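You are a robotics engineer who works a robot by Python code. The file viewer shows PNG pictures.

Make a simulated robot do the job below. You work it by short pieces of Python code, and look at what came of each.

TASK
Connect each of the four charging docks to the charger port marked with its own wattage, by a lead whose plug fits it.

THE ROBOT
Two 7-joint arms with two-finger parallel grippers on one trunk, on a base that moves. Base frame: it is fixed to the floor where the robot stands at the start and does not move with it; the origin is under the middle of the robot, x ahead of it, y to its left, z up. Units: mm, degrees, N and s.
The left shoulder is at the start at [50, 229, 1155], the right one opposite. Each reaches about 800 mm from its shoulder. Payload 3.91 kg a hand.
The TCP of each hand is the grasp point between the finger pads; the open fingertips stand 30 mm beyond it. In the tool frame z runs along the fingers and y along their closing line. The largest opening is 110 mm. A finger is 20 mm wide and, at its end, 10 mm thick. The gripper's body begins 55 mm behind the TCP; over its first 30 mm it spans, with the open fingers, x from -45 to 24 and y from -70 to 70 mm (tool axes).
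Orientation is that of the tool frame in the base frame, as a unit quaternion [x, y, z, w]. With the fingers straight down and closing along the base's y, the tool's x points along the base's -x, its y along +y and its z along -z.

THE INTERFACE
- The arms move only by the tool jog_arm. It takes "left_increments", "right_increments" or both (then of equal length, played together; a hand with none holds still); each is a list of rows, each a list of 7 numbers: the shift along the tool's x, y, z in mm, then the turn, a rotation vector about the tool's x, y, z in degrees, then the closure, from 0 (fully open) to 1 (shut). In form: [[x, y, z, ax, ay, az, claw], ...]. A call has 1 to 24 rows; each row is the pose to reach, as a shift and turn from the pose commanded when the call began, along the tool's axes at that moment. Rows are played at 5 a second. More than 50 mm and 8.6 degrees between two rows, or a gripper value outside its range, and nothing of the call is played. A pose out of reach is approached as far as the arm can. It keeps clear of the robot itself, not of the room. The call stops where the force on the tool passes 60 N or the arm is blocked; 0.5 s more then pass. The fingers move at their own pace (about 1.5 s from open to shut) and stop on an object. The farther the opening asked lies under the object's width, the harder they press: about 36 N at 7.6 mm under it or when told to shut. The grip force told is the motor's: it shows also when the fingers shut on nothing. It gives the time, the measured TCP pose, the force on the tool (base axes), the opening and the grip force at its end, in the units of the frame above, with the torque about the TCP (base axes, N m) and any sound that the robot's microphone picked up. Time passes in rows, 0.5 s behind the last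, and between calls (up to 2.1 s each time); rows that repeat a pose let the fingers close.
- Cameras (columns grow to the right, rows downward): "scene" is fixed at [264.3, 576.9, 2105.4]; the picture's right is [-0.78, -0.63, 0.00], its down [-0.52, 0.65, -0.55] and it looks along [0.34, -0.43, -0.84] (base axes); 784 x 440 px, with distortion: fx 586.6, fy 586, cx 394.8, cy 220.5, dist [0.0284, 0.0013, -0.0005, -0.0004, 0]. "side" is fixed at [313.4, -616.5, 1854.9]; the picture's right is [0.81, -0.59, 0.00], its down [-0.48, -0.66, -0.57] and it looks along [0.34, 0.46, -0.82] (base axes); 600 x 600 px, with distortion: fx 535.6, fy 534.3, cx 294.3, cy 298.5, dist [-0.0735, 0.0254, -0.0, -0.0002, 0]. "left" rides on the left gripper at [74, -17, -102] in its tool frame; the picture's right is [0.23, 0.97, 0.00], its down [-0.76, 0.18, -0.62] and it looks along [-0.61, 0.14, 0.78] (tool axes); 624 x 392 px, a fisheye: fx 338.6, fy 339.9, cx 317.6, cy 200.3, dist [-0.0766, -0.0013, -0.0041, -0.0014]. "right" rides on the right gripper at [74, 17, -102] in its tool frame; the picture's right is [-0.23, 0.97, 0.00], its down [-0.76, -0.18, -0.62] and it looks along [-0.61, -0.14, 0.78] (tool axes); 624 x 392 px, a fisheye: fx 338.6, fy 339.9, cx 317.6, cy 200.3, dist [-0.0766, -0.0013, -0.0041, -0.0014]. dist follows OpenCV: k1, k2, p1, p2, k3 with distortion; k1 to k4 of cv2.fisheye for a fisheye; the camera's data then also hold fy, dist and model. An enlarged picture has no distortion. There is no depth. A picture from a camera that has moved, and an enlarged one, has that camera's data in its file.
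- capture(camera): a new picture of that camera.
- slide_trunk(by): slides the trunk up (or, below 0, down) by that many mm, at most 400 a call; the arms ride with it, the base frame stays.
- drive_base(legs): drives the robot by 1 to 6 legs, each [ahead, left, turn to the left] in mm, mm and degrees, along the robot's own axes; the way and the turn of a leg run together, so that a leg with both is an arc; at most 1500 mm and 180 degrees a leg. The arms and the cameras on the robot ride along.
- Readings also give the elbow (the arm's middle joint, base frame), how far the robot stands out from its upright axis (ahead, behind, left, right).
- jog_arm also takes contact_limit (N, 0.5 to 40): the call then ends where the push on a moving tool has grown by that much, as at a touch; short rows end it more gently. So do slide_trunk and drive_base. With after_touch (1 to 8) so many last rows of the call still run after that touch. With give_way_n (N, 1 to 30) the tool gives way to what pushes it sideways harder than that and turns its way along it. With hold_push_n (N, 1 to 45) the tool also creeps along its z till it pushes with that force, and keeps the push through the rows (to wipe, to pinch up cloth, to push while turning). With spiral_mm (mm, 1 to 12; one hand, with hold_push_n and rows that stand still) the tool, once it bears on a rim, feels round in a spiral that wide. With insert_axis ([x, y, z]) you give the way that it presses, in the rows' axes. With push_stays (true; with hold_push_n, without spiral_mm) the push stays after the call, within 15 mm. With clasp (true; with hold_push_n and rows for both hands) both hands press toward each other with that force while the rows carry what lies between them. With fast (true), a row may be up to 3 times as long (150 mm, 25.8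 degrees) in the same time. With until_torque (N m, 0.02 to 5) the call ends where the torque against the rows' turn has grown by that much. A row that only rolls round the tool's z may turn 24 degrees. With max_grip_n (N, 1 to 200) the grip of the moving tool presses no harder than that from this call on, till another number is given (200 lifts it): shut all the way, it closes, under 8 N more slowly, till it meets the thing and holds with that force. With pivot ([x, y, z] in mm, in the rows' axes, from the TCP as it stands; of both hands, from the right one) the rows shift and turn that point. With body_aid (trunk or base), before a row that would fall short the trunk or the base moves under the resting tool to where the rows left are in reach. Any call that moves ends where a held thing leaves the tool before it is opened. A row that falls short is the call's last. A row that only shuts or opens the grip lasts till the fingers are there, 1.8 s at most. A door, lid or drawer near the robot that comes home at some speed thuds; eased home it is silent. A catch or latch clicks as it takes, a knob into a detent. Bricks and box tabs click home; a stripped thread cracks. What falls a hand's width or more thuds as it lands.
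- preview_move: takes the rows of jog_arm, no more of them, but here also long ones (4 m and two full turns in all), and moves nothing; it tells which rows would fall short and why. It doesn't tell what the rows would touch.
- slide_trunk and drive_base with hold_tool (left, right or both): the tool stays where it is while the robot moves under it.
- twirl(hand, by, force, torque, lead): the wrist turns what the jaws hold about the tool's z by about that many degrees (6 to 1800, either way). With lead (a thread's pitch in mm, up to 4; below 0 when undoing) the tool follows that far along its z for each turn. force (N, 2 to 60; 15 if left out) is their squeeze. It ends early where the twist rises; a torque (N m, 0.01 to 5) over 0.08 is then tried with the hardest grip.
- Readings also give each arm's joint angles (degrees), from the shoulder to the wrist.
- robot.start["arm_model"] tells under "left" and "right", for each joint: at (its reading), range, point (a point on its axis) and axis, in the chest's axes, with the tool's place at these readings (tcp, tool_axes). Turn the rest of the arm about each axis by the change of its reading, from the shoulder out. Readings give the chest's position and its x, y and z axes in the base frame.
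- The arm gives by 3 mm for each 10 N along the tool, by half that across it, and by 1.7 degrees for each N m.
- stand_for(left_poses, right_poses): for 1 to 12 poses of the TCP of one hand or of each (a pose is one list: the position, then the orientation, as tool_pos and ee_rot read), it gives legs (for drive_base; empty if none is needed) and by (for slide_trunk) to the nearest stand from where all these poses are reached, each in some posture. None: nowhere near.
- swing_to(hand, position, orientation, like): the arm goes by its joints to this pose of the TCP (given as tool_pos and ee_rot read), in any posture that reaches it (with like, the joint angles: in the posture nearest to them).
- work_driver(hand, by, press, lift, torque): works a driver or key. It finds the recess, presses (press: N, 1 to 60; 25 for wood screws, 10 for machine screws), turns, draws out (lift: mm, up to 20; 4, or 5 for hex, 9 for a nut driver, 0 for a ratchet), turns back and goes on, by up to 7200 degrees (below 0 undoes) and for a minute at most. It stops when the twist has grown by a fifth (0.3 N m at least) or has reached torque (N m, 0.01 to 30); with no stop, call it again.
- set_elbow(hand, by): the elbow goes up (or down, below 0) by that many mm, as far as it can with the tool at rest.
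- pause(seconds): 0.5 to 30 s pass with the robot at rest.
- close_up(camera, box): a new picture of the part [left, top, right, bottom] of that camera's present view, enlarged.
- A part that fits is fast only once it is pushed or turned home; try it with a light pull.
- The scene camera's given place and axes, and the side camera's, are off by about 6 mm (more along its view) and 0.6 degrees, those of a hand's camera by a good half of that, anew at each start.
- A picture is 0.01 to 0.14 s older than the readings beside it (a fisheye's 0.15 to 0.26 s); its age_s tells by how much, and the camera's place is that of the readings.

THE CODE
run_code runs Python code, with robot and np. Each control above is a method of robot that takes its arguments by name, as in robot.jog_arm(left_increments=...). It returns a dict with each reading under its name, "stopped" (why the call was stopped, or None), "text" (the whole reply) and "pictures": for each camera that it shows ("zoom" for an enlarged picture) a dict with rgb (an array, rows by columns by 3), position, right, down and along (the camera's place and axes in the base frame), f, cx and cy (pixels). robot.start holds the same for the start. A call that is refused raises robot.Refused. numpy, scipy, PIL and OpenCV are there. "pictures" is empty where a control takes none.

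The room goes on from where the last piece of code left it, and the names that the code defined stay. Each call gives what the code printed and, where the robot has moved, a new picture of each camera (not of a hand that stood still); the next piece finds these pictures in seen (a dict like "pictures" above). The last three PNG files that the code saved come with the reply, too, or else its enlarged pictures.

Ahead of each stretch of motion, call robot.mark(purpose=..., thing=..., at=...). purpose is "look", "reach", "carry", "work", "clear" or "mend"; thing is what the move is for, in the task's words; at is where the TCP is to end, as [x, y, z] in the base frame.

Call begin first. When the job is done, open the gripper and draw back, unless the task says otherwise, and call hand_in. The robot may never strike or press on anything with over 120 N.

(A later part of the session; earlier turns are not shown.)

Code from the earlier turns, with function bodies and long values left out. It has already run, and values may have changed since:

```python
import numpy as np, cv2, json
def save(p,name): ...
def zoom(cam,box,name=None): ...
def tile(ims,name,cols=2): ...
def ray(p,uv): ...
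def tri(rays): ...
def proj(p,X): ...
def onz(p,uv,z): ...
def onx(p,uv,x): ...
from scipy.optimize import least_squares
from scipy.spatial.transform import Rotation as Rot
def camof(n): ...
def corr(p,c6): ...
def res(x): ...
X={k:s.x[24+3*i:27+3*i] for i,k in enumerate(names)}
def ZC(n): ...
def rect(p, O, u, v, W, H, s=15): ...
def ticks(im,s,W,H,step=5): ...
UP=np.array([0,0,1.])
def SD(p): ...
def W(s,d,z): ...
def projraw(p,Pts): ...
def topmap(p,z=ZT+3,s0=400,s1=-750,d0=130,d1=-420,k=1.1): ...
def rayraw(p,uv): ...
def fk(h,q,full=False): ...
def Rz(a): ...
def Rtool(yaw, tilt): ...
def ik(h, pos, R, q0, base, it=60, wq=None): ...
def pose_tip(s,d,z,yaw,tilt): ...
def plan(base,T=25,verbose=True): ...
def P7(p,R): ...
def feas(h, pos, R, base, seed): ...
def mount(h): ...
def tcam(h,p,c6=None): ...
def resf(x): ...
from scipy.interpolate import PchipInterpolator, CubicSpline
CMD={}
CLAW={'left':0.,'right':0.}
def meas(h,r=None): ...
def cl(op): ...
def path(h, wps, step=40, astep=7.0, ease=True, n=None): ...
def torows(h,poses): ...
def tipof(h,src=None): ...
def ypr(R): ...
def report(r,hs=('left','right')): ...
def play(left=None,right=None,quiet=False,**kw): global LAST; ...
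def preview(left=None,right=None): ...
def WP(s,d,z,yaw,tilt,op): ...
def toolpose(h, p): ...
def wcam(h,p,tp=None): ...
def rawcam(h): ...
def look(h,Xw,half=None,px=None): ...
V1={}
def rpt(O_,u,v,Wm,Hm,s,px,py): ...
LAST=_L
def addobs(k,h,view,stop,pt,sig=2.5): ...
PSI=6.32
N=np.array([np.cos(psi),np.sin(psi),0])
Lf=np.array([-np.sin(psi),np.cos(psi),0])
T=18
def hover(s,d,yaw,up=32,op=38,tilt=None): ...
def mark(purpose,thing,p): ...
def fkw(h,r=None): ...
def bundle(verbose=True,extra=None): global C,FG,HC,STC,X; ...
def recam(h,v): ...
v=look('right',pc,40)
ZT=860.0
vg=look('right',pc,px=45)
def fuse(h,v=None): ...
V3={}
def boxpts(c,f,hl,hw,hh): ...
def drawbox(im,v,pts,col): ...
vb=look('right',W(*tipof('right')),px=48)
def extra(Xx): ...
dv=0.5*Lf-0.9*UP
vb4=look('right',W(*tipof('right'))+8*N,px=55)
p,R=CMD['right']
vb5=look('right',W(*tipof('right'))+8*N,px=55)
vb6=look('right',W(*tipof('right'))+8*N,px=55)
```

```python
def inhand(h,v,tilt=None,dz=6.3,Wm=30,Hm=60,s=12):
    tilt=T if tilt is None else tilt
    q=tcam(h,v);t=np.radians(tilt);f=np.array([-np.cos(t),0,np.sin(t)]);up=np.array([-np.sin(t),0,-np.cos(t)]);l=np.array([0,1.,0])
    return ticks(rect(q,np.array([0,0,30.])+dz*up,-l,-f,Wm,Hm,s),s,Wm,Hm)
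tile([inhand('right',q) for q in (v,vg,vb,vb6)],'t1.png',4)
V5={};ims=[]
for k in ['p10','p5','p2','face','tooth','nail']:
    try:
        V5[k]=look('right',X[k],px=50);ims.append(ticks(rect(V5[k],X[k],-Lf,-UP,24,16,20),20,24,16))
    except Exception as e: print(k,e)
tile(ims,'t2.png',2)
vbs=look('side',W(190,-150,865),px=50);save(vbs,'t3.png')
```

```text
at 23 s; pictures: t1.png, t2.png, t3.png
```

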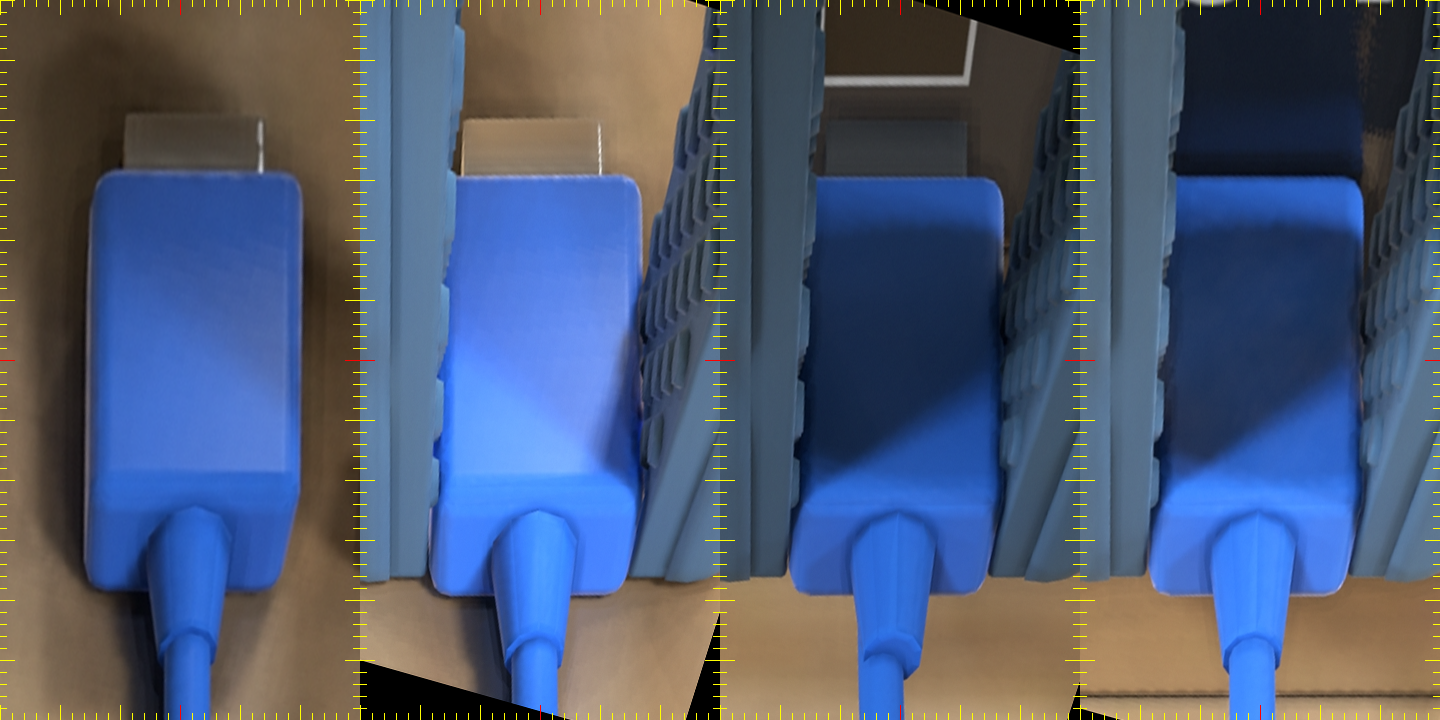

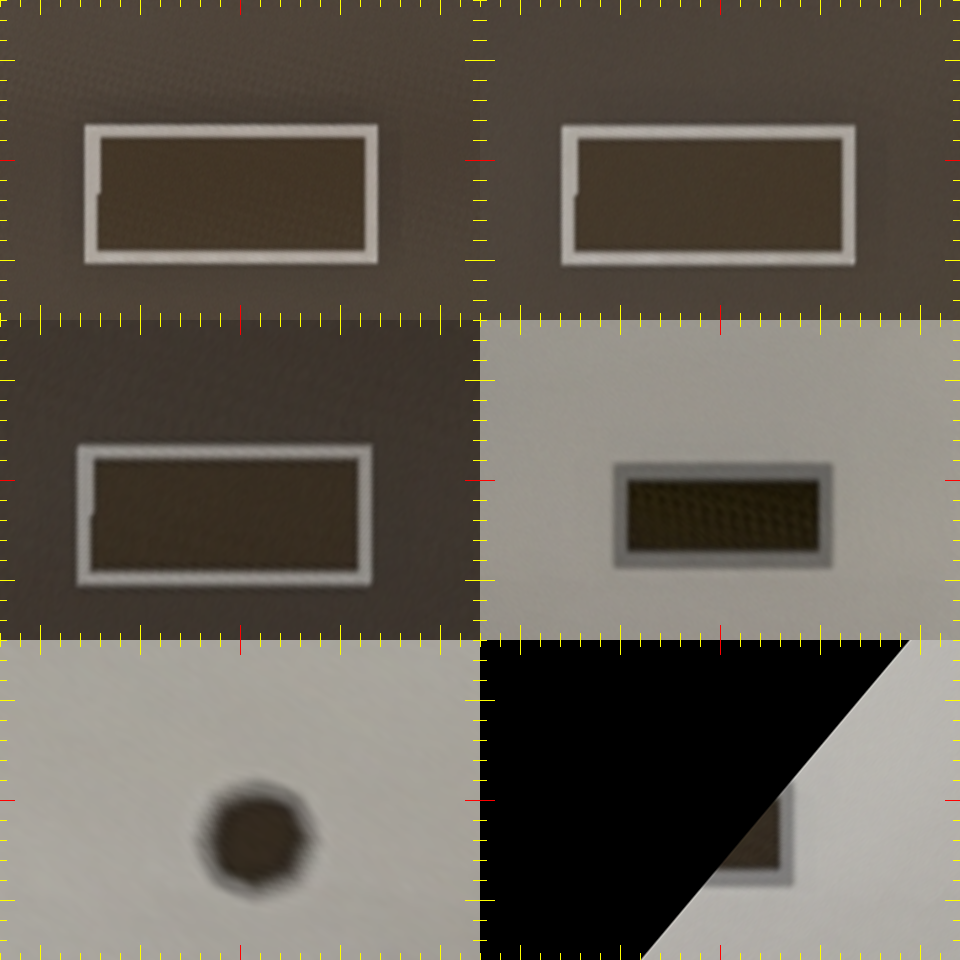

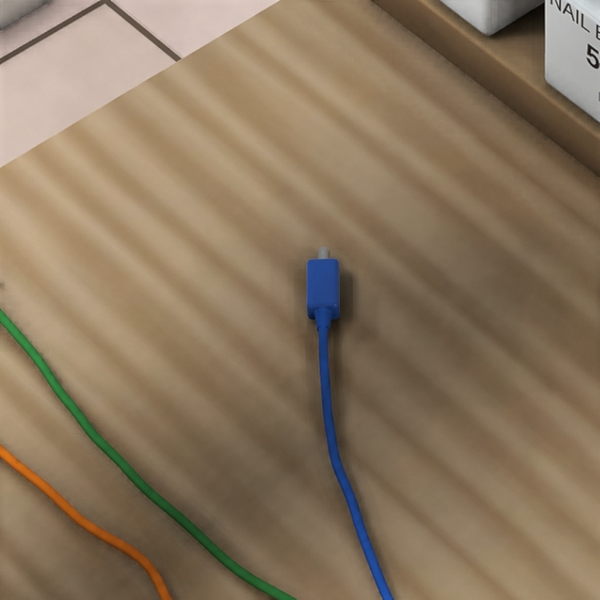

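```python
def template(k,s=20):
    Wm,Hm=(17,9.5) if k[0]=='p' else ((13,8) if k in('nail','face') else (10,10))
    gu,gv=np.meshgrid((np.arange(int(Wm*s))+.5)/s-Wm/2,(np.arange(int(Hm*s))+.5)/s-Hm/2)
    if k[0]=='p': im=np.where((abs(gu)<6.6)&(abs(gv)<2.82),50,np.where((abs(gu)<7.3)&(abs(gv)<3.48),200,65))
    elif k in('nail','face'): im=np.where((abs(gu)<4.78)&(abs(gv)<1.8),20,np.where((abs(gu)<5.45)&(abs(gv)<2.6),105,160))
    else:
        r=np.hypot(gu,gv);r0=3.35 if k=='flosser' else 2.35;im=np.where(r<r0,35,np.where(r<r0+.7,105,160))
    return cv2.GaussianBlur(im.astype(np.float32),(0,0),2.5)
def findsock(v,k,s=20,Wm=34,Hm=24):
    im=rect(v,X[k],-Lf,-UP,Wm,Hm,s);g=im.astype(np.float32).mean(2);t=template(k,s)
    m=cv2.matchTemplate(g,t,cv2.TM_CCOEFF_NORMED);_,sc,_,(x,y)=cv2.minMaxLoc(m)
    return rpt(X[k],-Lf,-UP,Wm,Hm,s,x+t.shape[1]/2,y+t.shape[0]/2),sc
SOCK=['flosser','nail','p2','p5','p10','p15','face','tooth']
def pnp(h,found,tp,verbose=True):
    # found: list of (world point, picture, uv). Gives the tool pose that fits them.
    def res(x):
        R=Rot.from_rotvec(np.radians(x[3:])).as_matrix()@tp[1];r=list(x[:3]/2.5)+list(x[3:]/0.1)
        for Xw,v,uv in found:
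            q=wcam(h,v,(tp[0]+x[:3],R));r+=list((proj(q,Xw)-uv)/(v['f']/150*0.08))
        return np.array(r)
    s=least_squares(res,np.zeros(6),loss='soft_l1',f_scale=2);x=s.x
    sd=np.sqrt(np.diag(np.linalg.inv(s.jac.T@s.jac)))
    out=(tp[0]+x[:3],Rot.from_rotvec(np.radians(x[3:])).as_matrix()@tp[1])
    if verbose: print(' pnp tip',tipof(h,out),'read',tipof(h,tp),'ypr',ypr(out[1]),'sd',sd[:3],'res',np.round(s.fun[6:],1))
    return out
def fromviews(h,VV,thr=.8):
    fd=[]
    for k,q in VV.items():
        q=recam(h,q);pt,sc=findsock(q,k);print(k,round(sc,2),end='; ')
        if sc>thr: fd.append((X[k],q,proj(q,pt)))
    print();return fd
for VV in (V3,V5):
    fd=fromviews('right',VV);pnp('right',fd,list(VV.values())[0]['tp'])
print([ (k,SD(X[k])) for k in SOCK])
```

```text
p2 0.9; p5 0.89; p10 0.88; p15 0.84; face 0.99; tooth 0.98; 
 pnp tip [-63.64 -38.96 906.06] read [-62.79 -34.42 904.13] ypr [ 0.37 18.08  0.32] sd [0.09 0.1  0.11] res [ 0.   0.5  0.2 -0.1  0.7 -0.6 -1.6  0.2  0.2 -0.8  0.2  0.8]
p10 0.98; p5 0.98; p2 0.98; face 1.0; tooth 0.99; nail 0.32; 
 pnp tip [-63.76 -15.07 902.01] read [-63.46 -15.59 900.63] ypr [-0.08 18.3  -0.08] sd [0.07 0.08 0.07] res [-0.1 -0.6  0.3  0.1 -0.1  0.4 -0.3 -0.4  0.2  0.5]
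[('flosser', array([283.32,   0.41, 903.86])), ('nail', array([163.48,   0.45, 903.82])), ('p2', array([ 61.91,   0.5 , 903.81])), ('p5', array([ 19.92,   0.54, 903.83])), ('p10', array([-22.07,   0.56, 903.8 ])), ('p15', array([-64.03,   0.6 , 903.86])), ('face', array([-165.77,    0.63,  903.79])), ('tooth', array([-285.21,    0.72,  903.83]))]
at 23 s; pictures: none, as the robot has not moved
```

```python
SEAT={'right':np.array([0.27,-15.67,-1.8])}
ZP=869.3
def dirv(yaw): return N*np.cos(np.radians(yaw))+Lf*np.sin(np.radians(yaw))
HSV={'blue':lambda h,s,v:(h>100)&(h<125)&(s>150),'green':lambda h,s,v:(h>45)&(h<85)&(s>80),'orange':lambda h,s,v:(h>6)&(h<19)&(s>175),'grey':lambda h,s,v:(h>85)&(h<135)&(s<80)&(s>8)}
def cmask(rgb,col):
    hsv=cv2.cvtColor(cv2.GaussianBlur(np.ascontiguousarray(rgb).astype(np.uint8),(0,0),1.2),cv2.COLOR_RGB2HSV).astype(int)
    return HSV[col](hsv[...,0],hsv[...,1],hsv[...,2]).astype(np.float32)
_sp=np.array([[np.cos(a)*np.cos(b),np.sin(a)*np.cos(b),np.sin(b)] for a in np.linspace(0,2*np.pi,12,endpoint=False) for b in np.radians([-90,-60,-30,0,30,60,90])])
def plugparts(w,hh=5.0,r=1.5):
    body=np.concatenate([np.array([a*(14-r),b*(w/2-r),e*(hh-r)])+r*_sp for a in(-1,1) for b in(-1,1) for e in(-1,1)])
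    an=np.linspace(0,2*np.pi,12,endpoint=False)
    cone=np.concatenate([np.c_[np.full(12,x),rr*np.cos(an),rr*np.sin(an)] for x,rr in((-13.5,3.6),(-22.5,2.7))])
    return body,cone
def sil(v,c,Rp,w,hh=5.0,sc=1):
    im=np.zeros(v['rgb'].shape[:2],np.uint8)
    for pts in plugparts(w,hh):
        uv=projraw(v,c+pts@Rp.T);cv2.fillConvexPoly(im,cv2.convexHull(np.round(uv*16).astype(np.int32)),255,cv2.LINE_AA,4)
    return im
def Rplug(yaw,pitch=0,roll=0): return Rz(PSI+yaw)@Rot.from_euler('YX',[-pitch,roll],degrees=True).as_matrix()
from scipy.optimize import minimize
def fitplug(views,col,w,s,d,yaw,z=None,free_z=False,name='t1.png',hh=5.0):
    z=ZP-5 if z is None else z
    ms=[cmask(v['rgb'],col) for v in views]
    def cost(x,sig):
        e=0
        for v,m in zip(views,ms):
            S=sil(v,W(x[0],x[1],z+(x[3] if free_z else 0)),Rplug(x[2]*3),w,hh).astype(np.float32)/255
            e-=((2*mb[id(v)]-1)*S).sum()/ (v['f']/np.linalg.norm(v['position']-W(s,d,z)))**2
        return e
    x=np.array([s,d,yaw/3]+([0] if free_z else []),float)
    for sig in(2.0,0.3):
        mb={id(v):cv2.GaussianBlur(m,(0,0),sig*v['f']/np.linalg.norm(v['position']-W(s,d,z))) for v,m in zip(views,ms)}
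        x=minimize(cost,x,args=(sig,),method='Nelder-Mead',options=dict(initial_simplex=np.vstack([x,x+np.eye(len(x))*2*sig]),xatol=.03,fatol=.02,maxfev=200)).x
    zz=z+(x[3] if free_z else 0);ims=[]
    for v in views:
        im=np.ascontiguousarray(v['rgb']).astype(np.uint8).copy();cs,_=cv2.findContours((sil(v,W(x[0],x[1],zz),Rplug(x[2]*3),w,hh)>127).astype(np.uint8),0,1)
        cv2.drawContours(im,cs,-1,(255,0,255),1);ims.append(im)
    if name: tile(ims,name,2 if len(ims)>1 else 1)
    out=np.array([x[0],x[1],x[2]*3,zz]);print(col,'s,d,yaw,z',out);return out
a=SD(onz(vbs,(323,285),ZP));b=SD(onz(vbs,(324,260),ZP));yw=np.degrees(np.arctan2(b[0]-a[0],b[1]-a[1]));print(a,yw)
vl=look('left',W(*a),40)
f1=fitplug([vbs],'blue',13.5,a[0],a[1],yw);f2=fitplug([vl],'blue',13.5,a[0],a[1],yw,name='t2.png')
```

```text
[ 190.72 -138.04  869.3 ] 48.223138923412634
blue s,d,yaw,z [ 192.27 -137.62   52.38  864.3 ]
blue s,d,yaw,z [ 190.89 -136.56   48.88  864.3 ]
at 23 s; pictures: t1.png, t2.png
```

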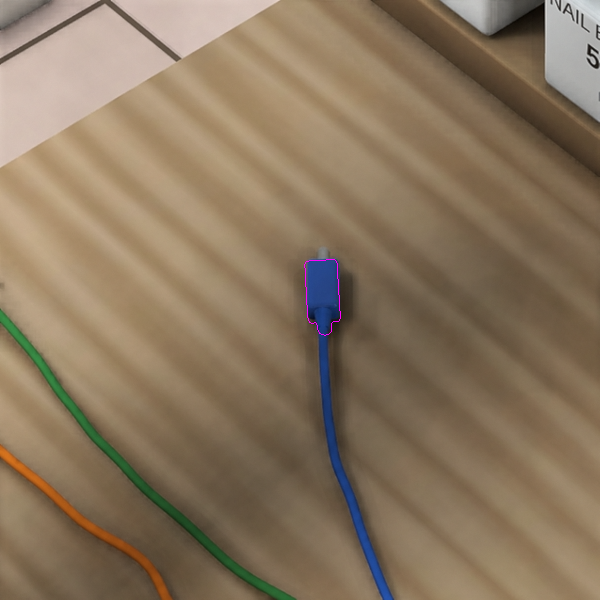

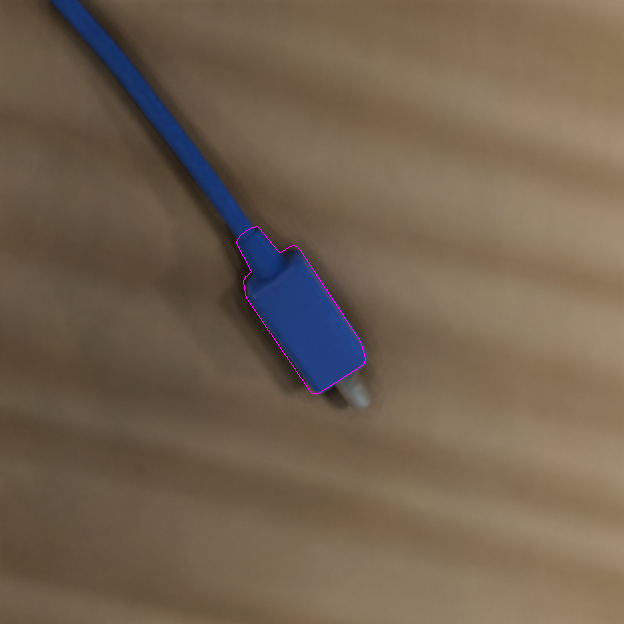

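```python
def path(h,wps,step=40,astep=7.0,ease=True,n=None,start=None):
    p0,R0,c0=start or (CMD[h][0],CMD[h][1],CLAW[h])
    ps=[p0]+[np.asarray(w[0],float) for w in wps];Rs=[R0]+[w[1] for w in wps];cs=[c0]+[w[2] for w in wps]
    rv=[Rot.from_matrix(R@R0.T).as_rotvec() for R in Rs]
    L=[0]
    for i in range(1,len(ps)):
        L.append(L[-1]+max(np.linalg.norm(ps[i]-ps[i-1])/step,np.degrees(Rot.from_matrix(Rs[i]@Rs[i-1].T).magnitude())/astep,0.3))
    f=PchipInterpolator(L,np.c_[np.array(ps),np.array(rv),cs])
    u=np.linspace(0,L[-1],400);v=f(u)
    ds=np.maximum(np.maximum(np.linalg.norm(np.diff(v[:,:3],axis=0),axis=1)/step,np.degrees(np.linalg.norm(np.diff(v[:,3:6],axis=0),axis=1))/astep),1e-4)
    S=np.r_[0,np.cumsum(ds)]
    head=[.35,.7];tail=[.65,.3,.08,.006] if ease else [.6]
    m=max(0,int(np.ceil(S[-1]-sum(head)-sum(tail))))
    if n: m=max(m,n-len(head)-len(tail))
    w=np.array(head+[1]*m+tail)
    t=np.cumsum(w)/w.sum()*S[-1];v=f(np.interp(t,S,u))
    return [(x[:3],Rot.from_rotvec(x[3:6]).as_matrix()@R0,float(np.clip(x[6],0,1))) for x in v]
def play(left=None,right=None,quiet=False,**kw):
    global LAST
    ps={h:list(p) for h,p in (('left',left),('right',right)) if p}
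    n=max(len(p) for p in ps.values())
    for h in ps: ps[h]+= [ps[h][-1]]*(n-len(ps[h]))
    k=int(np.ceil(n/24));m=int(np.ceil(n/k))
    for i in range(0,n,m):
        r=robot.jog_arm(**{h+'_increments':torows(h,ps[h][i:i+m]) for h in ps},**kw);LAST=r
        bad=False
        for h in ps:
            p,R,c=ps[h][i:i+m][-1];pm,Rm=meas(h);F=np.linalg.norm(r[h+'_ft_force'])
            if r['stopped'] or 'hold_push_n' in kw or np.linalg.norm(pm-p)>6+F*.6:
                CMD[h]=fuse(h);bad=bad or bool(r['stopped']) or 'hold_push_n' not in kw
            else: CMD[h]=(p,R)
            CLAW[h]=c
        if bad: print('!! deviation/stop');break
    if not quiet: report(r,tuple(ps))
    return r
def hover(s,d,yaw,up=30,op=34,tilt=None):
    tilt=T if tilt is None else tilt
    p,R=pose_tip(s,d,ZT+4.0,yaw,tilt);return (p-R[:,2]*up,R,cl(op))
p,R=CMD['right']
mark('clear','blue lead, USB plug',p+1.5*N)
play(right=[(p+1.5*N,R,cl(30))],quiet=True)
p,R=CMD['right'];CMD['left']=fuse('left')
pr=path('right',[(p-R[:,2]*30,R,cl(32)),WP(-110,-110,985,-20,T,34),WP(-205,-245,975,-70,T,34)])
PB=(191.3,-137,49.5);hv=hover(*PB)
pl=path('left',[(hv[0]-hv[1][:,2]*70,Rtool(PSI+45,16),cl(45)),hv],n=len(pr))
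print(len(pr),len(pl))
mark('reach','blue lead, barrel plug',pose_tip(PB[0],PB[1],ZT+4,PB[2],T)[0])
r=play(left=pl,right=pr)
v=look('left',W(PB[0],PB[1],865),45);print(tipof('left',v['tp']),tipof('left',fkw('left')))
f=fitplug([v],'blue',13.5,*PB)
```

```text
16 16
t 26.8 stopped None
  left tip [ 184.13 -143.94  892.24] cmd [ 184.25 -143.02  892.53] ypr [49.04 17.8   0.01] F(s,d,z) [ 0.53 -0.24  1.1 ] op 34.3 grip 0.1 q [101.2, 30.6, -114.8, 99.1, -99.5, 78.0, -61.0]
  right tip [-207.65 -245.83  973.9 ] cmd [-205. -245.  975.] ypr [-69.58  18.16   0.37] F(s,d,z) [ 1.06 -0.49 -0.5 ] op 33.7 grip 0.0 q [99.7, 45.6, -96.0, 120.8, -94.9, 101.8, -36.6]
   left joints allow a turn about the tool's z of: [110.0, -240.0] | right joints allow a turn about the tool's z of: [210.0, -130.0] | robot x, y, heading: [304.5, -40.8, 5.8] | chest position: [304.4, -39.9, 1157.5]
[ 183.67 -143.39  892.3 ] [ 183.99 -144.24  892.54]
blue s,d,yaw,z [ 190.81 -137.95   51.59  864.3 ]
at 27 s; pictures: scene, right, left, side, t1.png
```

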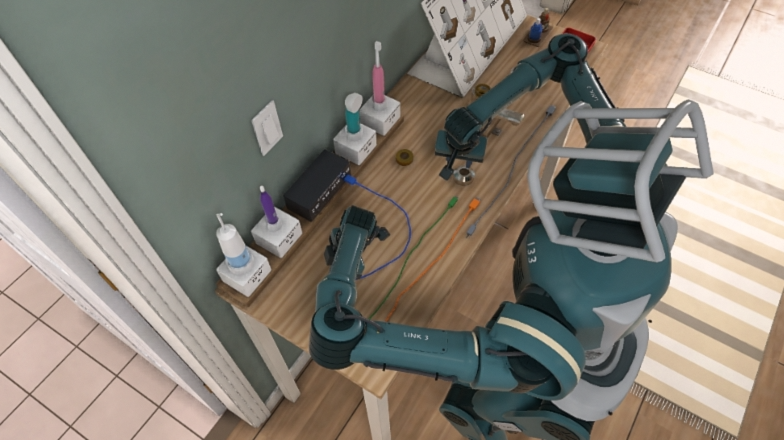

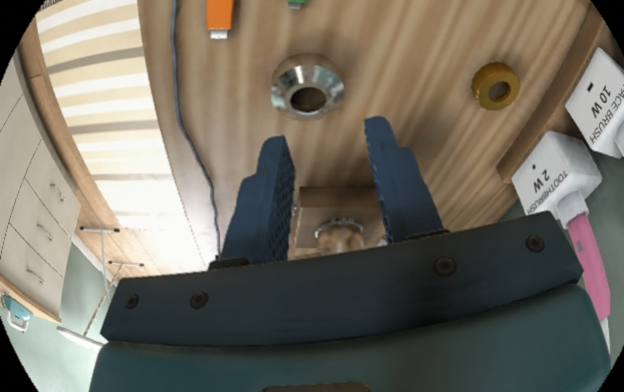

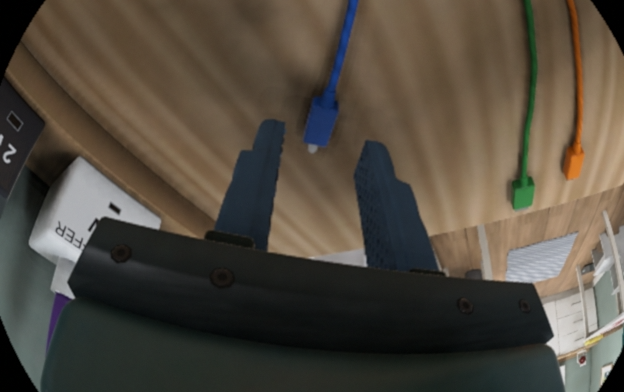

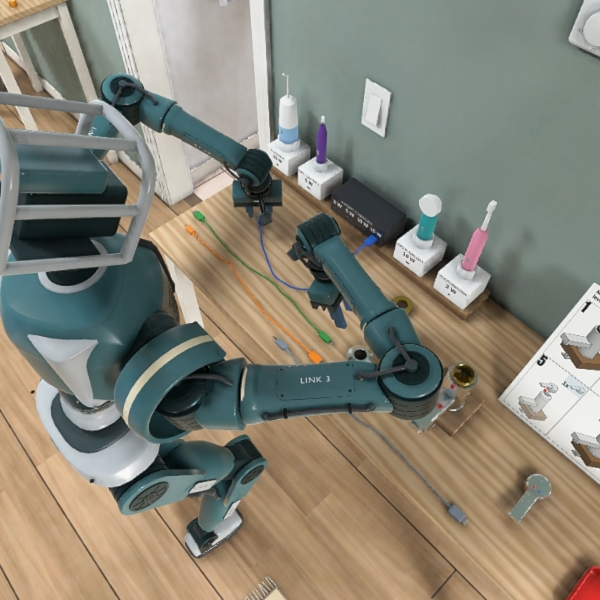

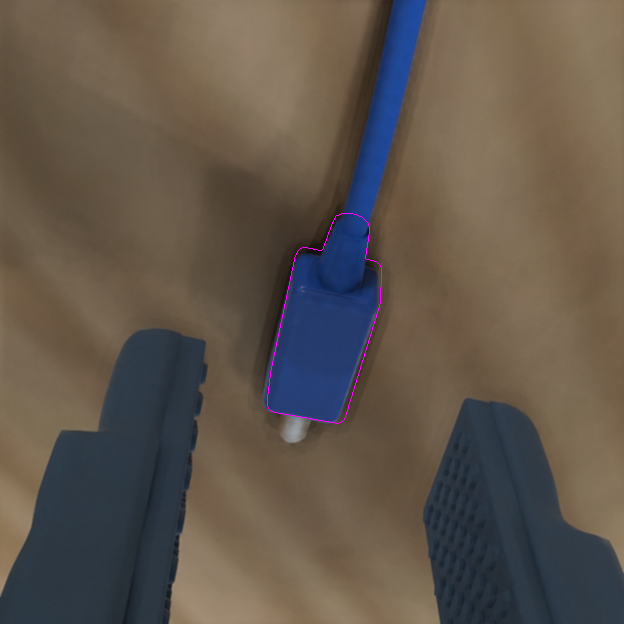

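```python
def plugview(v,s,d,yaw,z=None,sc=14):
    f=dirv(yaw);return ticks(rect(v,W(s,d,ZP if z is None else z),-np.cross(UP,f),-f,30,64,sc),sc,30,64)
vr=look('right',X['greenS'],px=60)
tile([plugview(v,f[0],f[1],50),plugview(vl,f2[0],f2[1],50),plugview(recam('right',V1['right','greenS']),*SD(X['greenS'])[:2],-91),plugview(recam('right',V1['right','orangeA']),*SD(X['orangeA'])[:2],-91.5)],'t1.png',4)
print(SD(v['position']),SD(vl['position']),SD(V1['right','greenS']['position']))
tp=v['tp']
for t,uv in [((FG[0],-17.15-.9,FG[2]),(206,342)),((FG[0],17.15+.9,FG[2]),(465,399)),((-FG[0],17.15+.9,FG[2]),(424,510))]:
    print(proj(v,tp[0]+tp[1]@np.array(t)),uv)
```

```text
[  88.16 -199.78  994.41] [  88.79 -314.5  1336.33] [-153.27 -415.38 1246.07]
[205.05 341.96] (206, 342)
[465.87 398.09] (465, 399)
[423.77 512.48] (424, 510)
at 27 s; pictures: t1.png
```

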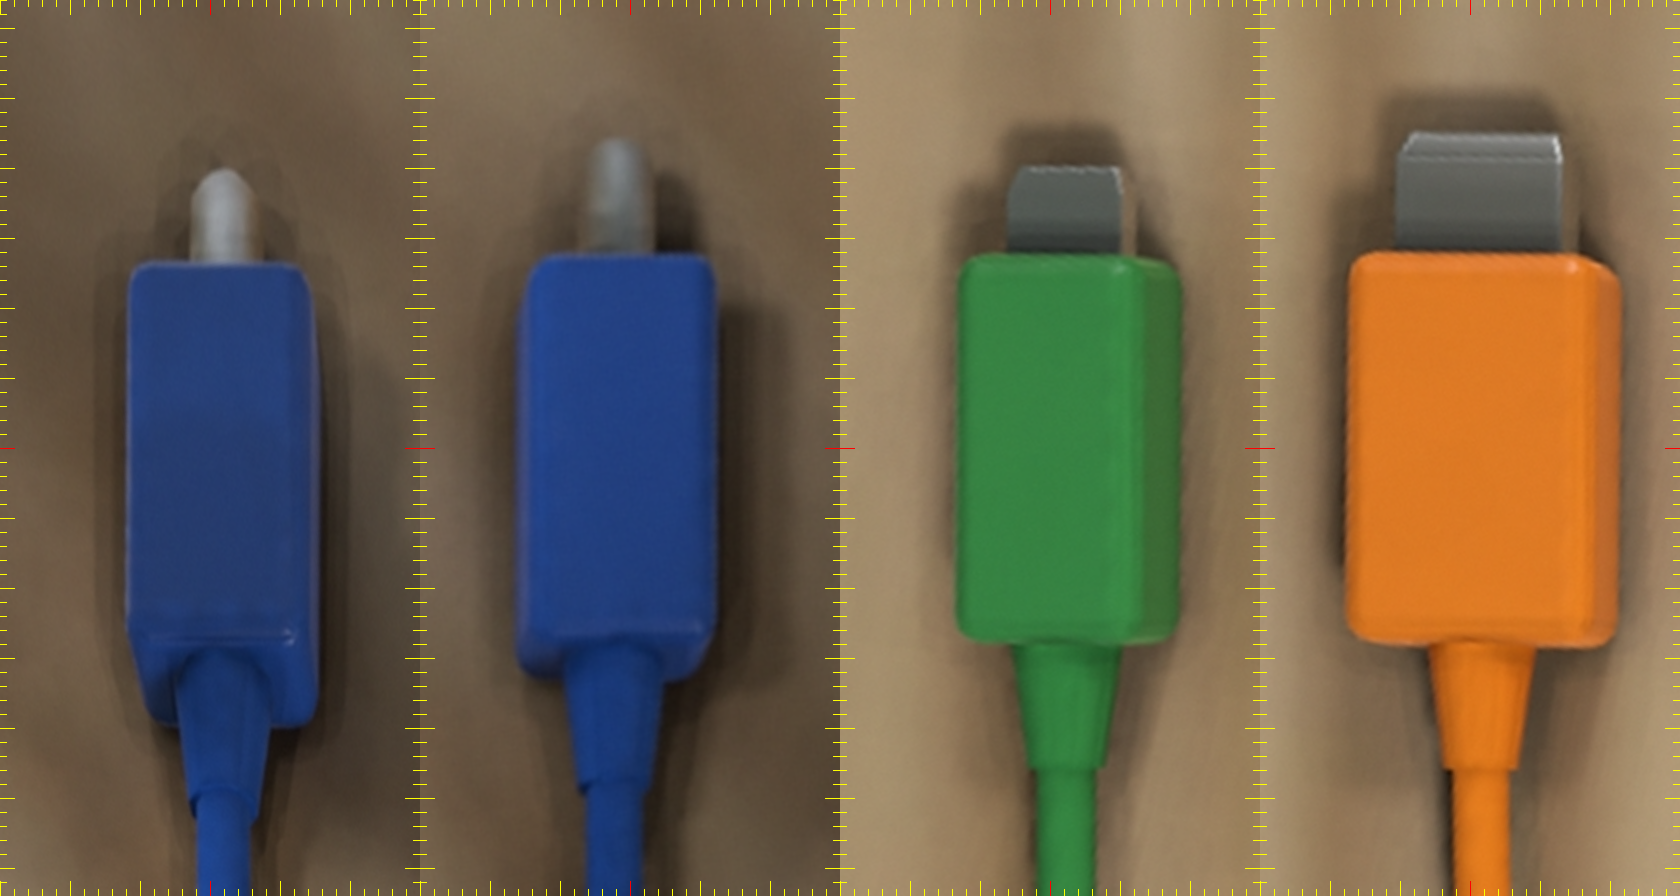

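```python
def grasp(h,s,d,yaw,op,v,tilt=None):
    tilt=T if tilt is None else tilt
    p0=(v['tp'][0]*2+fkw(h)[0])/3; CMD[h]=(p0,fuse(h,v)[1])
    zt=ZT+10*np.sin(np.radians(tilt))
    g=WP(s,d,zt,yaw,tilt,op)
    rows=[(p0+(g[0]+4*UP-p0)*u,g[1],g[2]) for u in (.3,.65,1)]+[(g[0]+k*UP,g[1],g[2]) for k in (2.6,1.5,0.6,-.2,-1,-1.8,-2.6,-3.4,-4.2,-5)]
    r=play(**{h:rows},contact_limit=2,quiet=True);print(r['stopped']);print('touch',tipof(h),tipof(h,fkw(h)),r[h+'_ft_force'])
    if not r['stopped']: report(r,(h,));return None
    p,R=CMD[h]=(fuse(h)[0],g[1])
    r=play(**{h:[(p+0.6*UP,R,cl(op-10)),(p+0.6*UP,R,1.0),(p+0.6*UP,R,1.0)]})
    return look(h,W(*tipof(h)),px=50)
f0=dirv(50);c=W(f[0],f[1],0)-0.7*np.cross(UP,f0)+0.2*f0-0.5*f0;s,d,_=SD(c)
vg=grasp('left',s,d,49.8,32,v)
tile([inhand('left',vg),inhand('right',vb)],'t1.png')
```

```text
!! deviation/stop
stopped in row 10 (left hand): the force on the tool changed by as much as was asked; the commanded pose now lies on the row's line, as far along as the tool got
touch [ 190.09 -137.35  863.72] [ 189.89 -136.45  864.12] [0.1, 0.7, 0.1]
t 31.0 stopped None
  left tip [ 190.09 -137.35  863.72] cmd [ 189.91 -137.03  864.47] ypr [49.85 18.32 -0.13] F(s,d,z) [ 0.14 -0.39  0.1 ] op 12.3 grip 35.9 q [98.2, 29.8, -117.1, 96.6, -102.4, 74.7, -60.1]
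   left joints allow a turn about the tool's z of: [110.0, -240.0] | robot x, y, heading: [304.5, -40.8, 5.8] | chest position: [305.6, -40.5, 1160.6]
at 31 s; pictures: scene, left, side, t1.png
```

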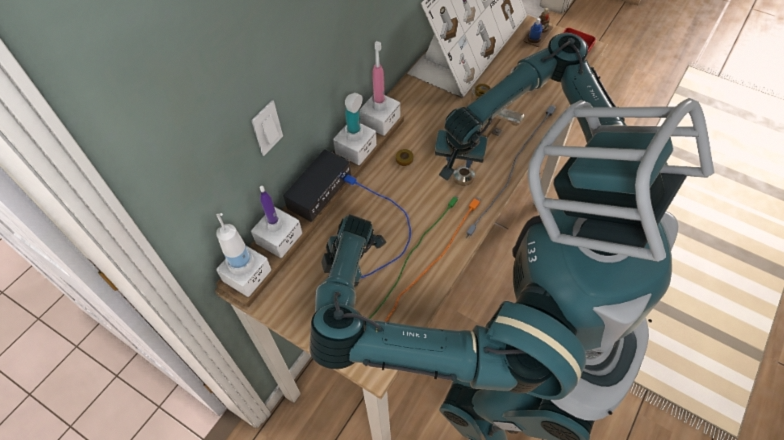

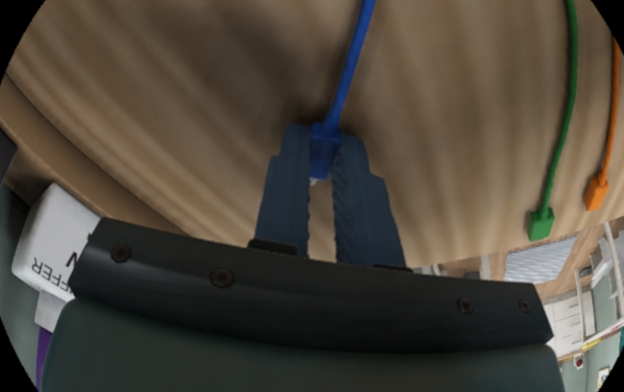

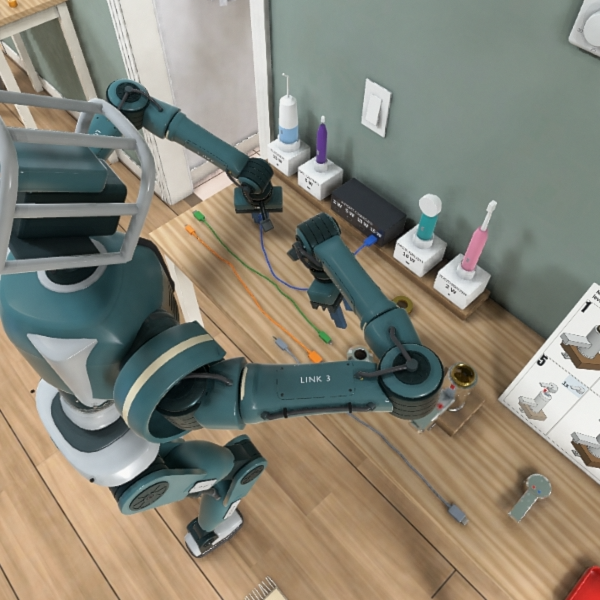

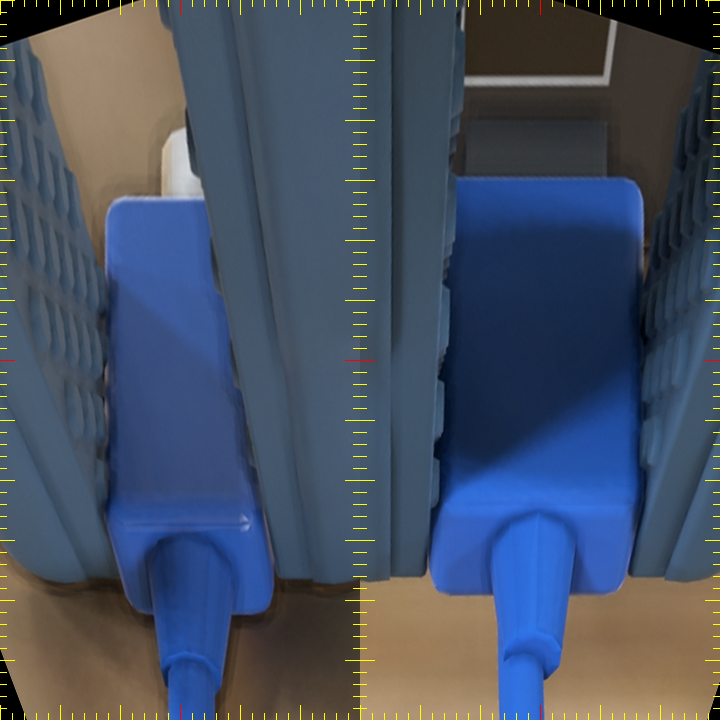

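```python
CMD['left']=((CMD['left'][0]+fuse('left',vg)[0])/2,CMD['left'][1])
s,d,z=SD(X['flosser']);t0=tipof('left',CMD['left'])
wps=[WP(t0[0]+5,t0[1]+5,890,46,T,0),WP(255,-85,912,18,T,0),WP(s-1,-45,904,0,T,0),WP(s,-28.5,902.2,0,T,0)]
pl=path('left',wps,step=30);print(len(pl))
mark('carry','blue lead, barrel plug to the flosser dock',wps[-1][0])
r=play(left=pl)
def locate(h,keys,thr=.8,px=50):
    VV={}
    for k in keys:
        u,vv=projraw(rawcam(h),X[k])
        if 15<u<609 and 15<vv<377: VV[k]=look(h,X[k],px=px)
    fd=fromviews(h,VV,thr);tp=list(VV.values())[0]['tp']
    print(' fk',tipof(h,fkw(h)),'cmd',tipof(h,CMD[h]))
    return VV,fd,pnp(h,fd,((tp[0]*2+fkw(h)[0])/3,tp[1]))
VV,fd,tpl=locate('left',['flosser','nail','p2','p5'])
va=look('left',W(*tipof('left'))+12*N,px=60);save(va,'t1.png')
tile([ticks(rect(wcam('left',VV[k],tpl),X[k],-Lf,-UP,30,20,20),20,30,20) for k in VV],'t2.png',2)
```

```text
13
t 33.9 stopped None
  left tip [283.76 -29.28 902.7 ] cmd [283.32 -28.5  902.2 ] ypr [ 0.52 18.2  -0.05] F(s,d,z) [-0.22  0.18  0.3 ] op 12.3 grip 36.2 q [97.6, 40.9, -111.8, 76.7, -91.8, 60.4, -141.5]
   left joints allow a turn about the tool's z of: [30.0, -310.0] | robot x, y, heading: [304.5, -40.8, 5.8] | chest position: [305.6, -40.5, 1160.6]
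flosser 0.46; nail 1.0; 
 fk [283.73 -28.39 903.05] cmd [283.32 -28.5  902.2 ]
 pnp tip [283.27 -29.33 903.19] read [284.17 -29.03 902.73] ypr [ 0.58 18.21 -0.04] sd [1.9  1.07 1.29] res [-0.  0.]
at 34 s; pictures: scene, left, side, t1.png, t2.png
```

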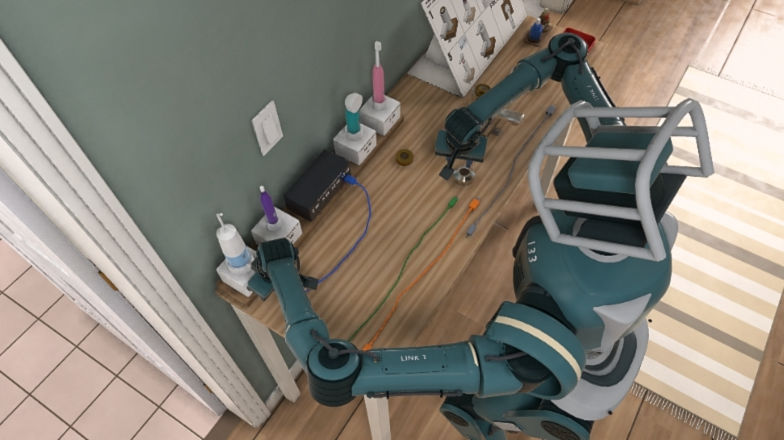

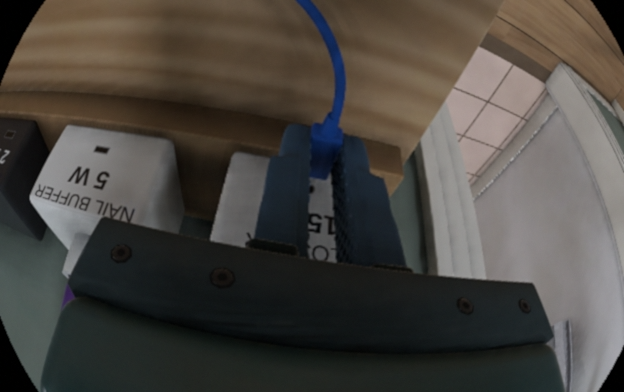

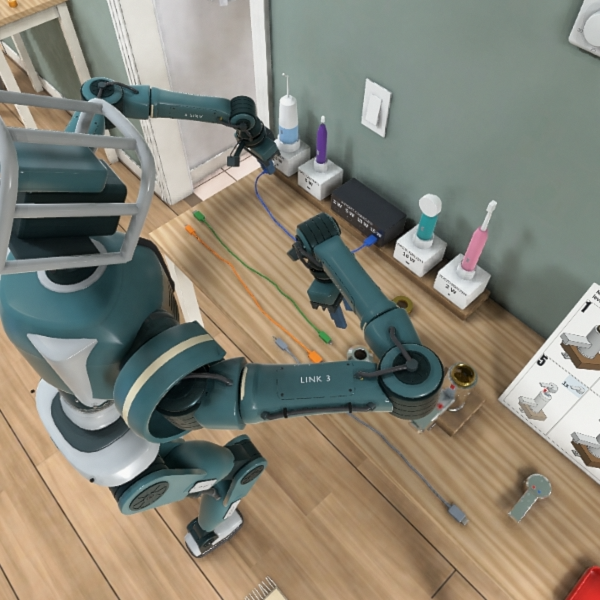

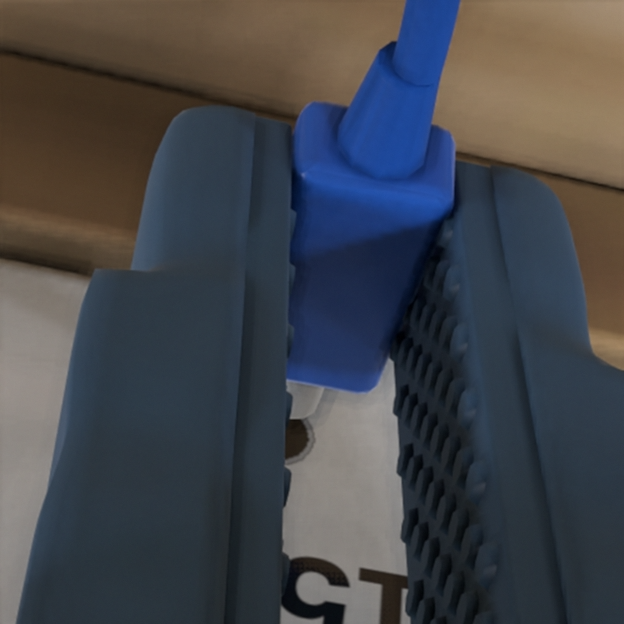

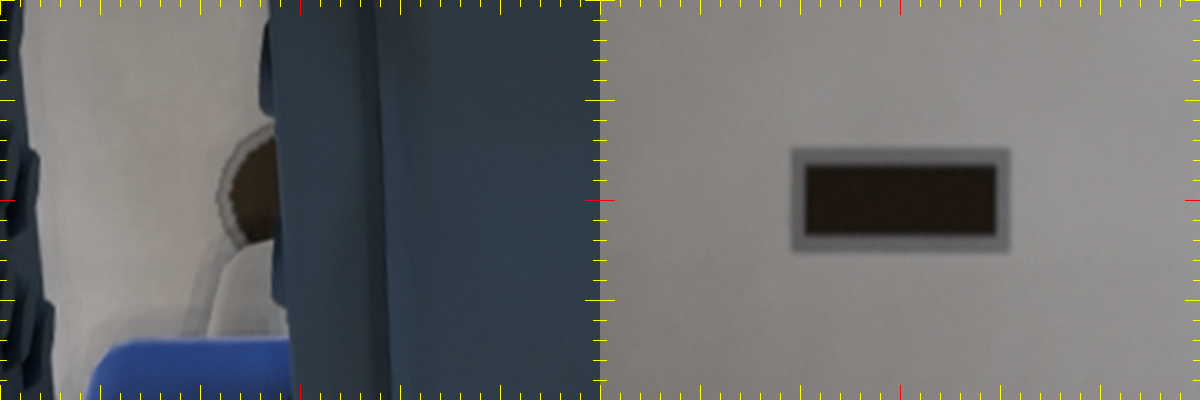

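```python
def enter(h,tp,s,z,dface,tilt=None,yaw=0,depth=3.0,lim=5):
    # tp: true present pose; dface: tip d at which the metal reaches the face
    tilt=T if tilt is None else tilt
    CMD[h]=tp;d0=tipof(h,tp)[1]
    ds=[d0+0.35*(dface-d0),d0+0.7*(dface-d0),dface-0.5]+list(np.arange(dface+1,dface+depth+0.1,1.0))+[dface+depth]
    r=play(**{h:[WP(s,d,z,yaw,tilt,0) for d in ds]},contact_limit=lim)
    v=look(h,W(*tipof(h))+10*N,px=55);print(' pic',tipof(h,v['tp']),'fk',tipof(h,fkw(h)));return r,v
mark('work','blue lead, barrel plug into the flosser dock',WP(283.7,-13.7,902,0,T,0)[0])
r,vb=enter('left',tpl,283.7,902.05,-23.1);save(vb,'t1.png')
```

```text
t 35.6 stopped None
  left tip [282.87 -21.9  902.01] cmd [283.7  -20.1  902.05] ypr [-0.63 17.63  0.05] F(s,d,z) [-2.09 -4.76  0.6 ] op 12.3 grip 36.2 q [96.8, 39.4, -111.1, 73.3, -90.3, 60.7, -145.0]
   left joints allow a turn about the tool's z of: [20.0, -310.0] | robot x, y, heading: [304.5, -40.8, 5.8] | chest position: [305.3, -40.8, 1160.6]
 pic [283.41 -21.08 901.43] fk [283.46 -20.1  902.79]
at 36 s; pictures: scene, left, side, t1.png
```

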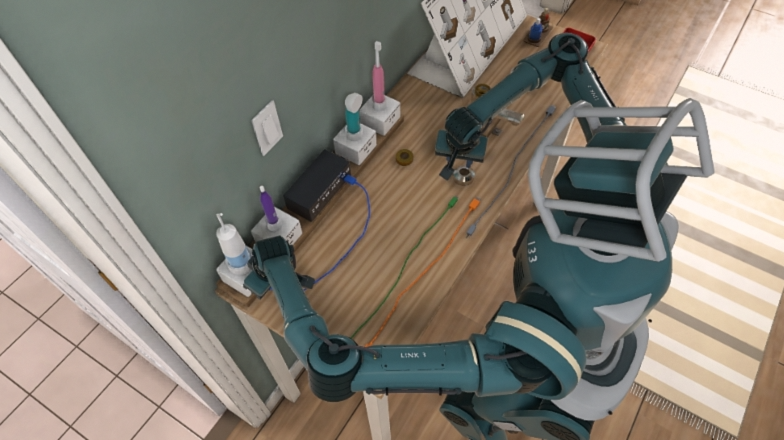

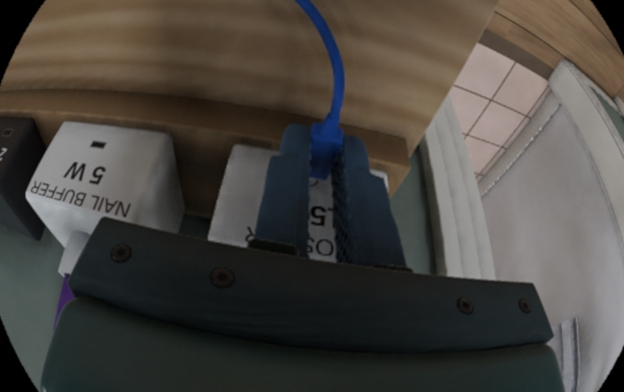

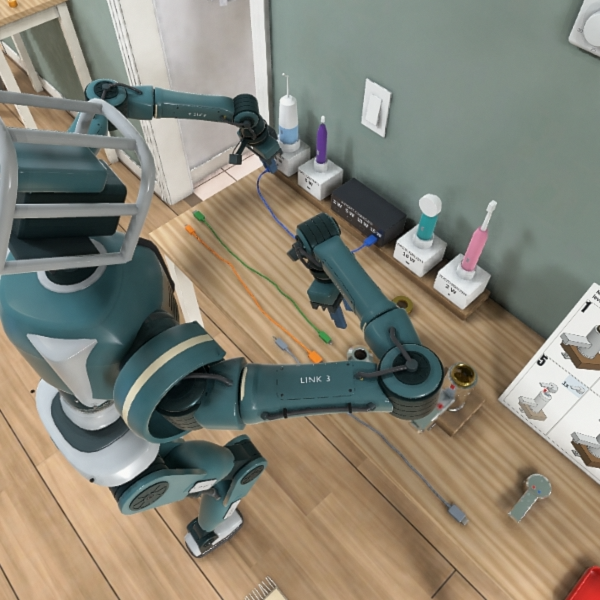

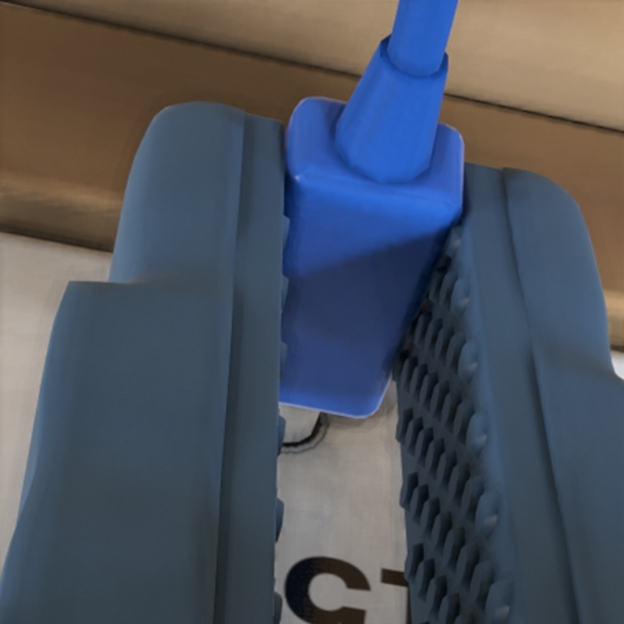

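```python
def press(h,dseat,ds=0,dz=0,over=8.5,lim=22,dyaw=0):
    p,R=CMD[h];d0=tipof(h,CMD[h])[1];L=dseat+over-d0;n=int(np.ceil(L/1.6));R2=Rz(dyaw)@R
    p=p+30*R[:,2]-30*R2[:,2]
    r=play(**{h:[(p+ds*Lf+dz*UP+L*(i+1)/n*N,R2,1.) for i in range(n)]},contact_limit=lim)
    v=look(h,W(*tipof(h))+10*N,px=55);print(' pic',tipof(h,v['tp']),'fk',tipof(h,fkw(h)));return r,v
r,vb=press('left',-13.7,ds=-0.4,dyaw=0.3,lim=18);save(vb,'t1.png')
```

```text
t 37.8 stopped None
  left tip [284.45 -14.5  901.88] cmd [283.3   -5.2  902.05] ypr [ 0.15 16.8  -0.14] F(s,d,z) [ -3.33 -20.79   2.8 ] op 12.3 grip 36.1 q [95.9, 37.3, -110.4, 69.2, -88.7, 61.8, -146.8]
   left joints allow a turn about the tool's z of: [20.0, -320.0] | robot x, y, heading: [304.4, -40.9, 5.9] | chest position: [302.0, -41.3, 1159.8] | heard: snap
 pic [284.2  -13.62 901.56] fk [282.8  -15.14 901.66]
at 38 s; pictures: scene, left, side, t1.png
```

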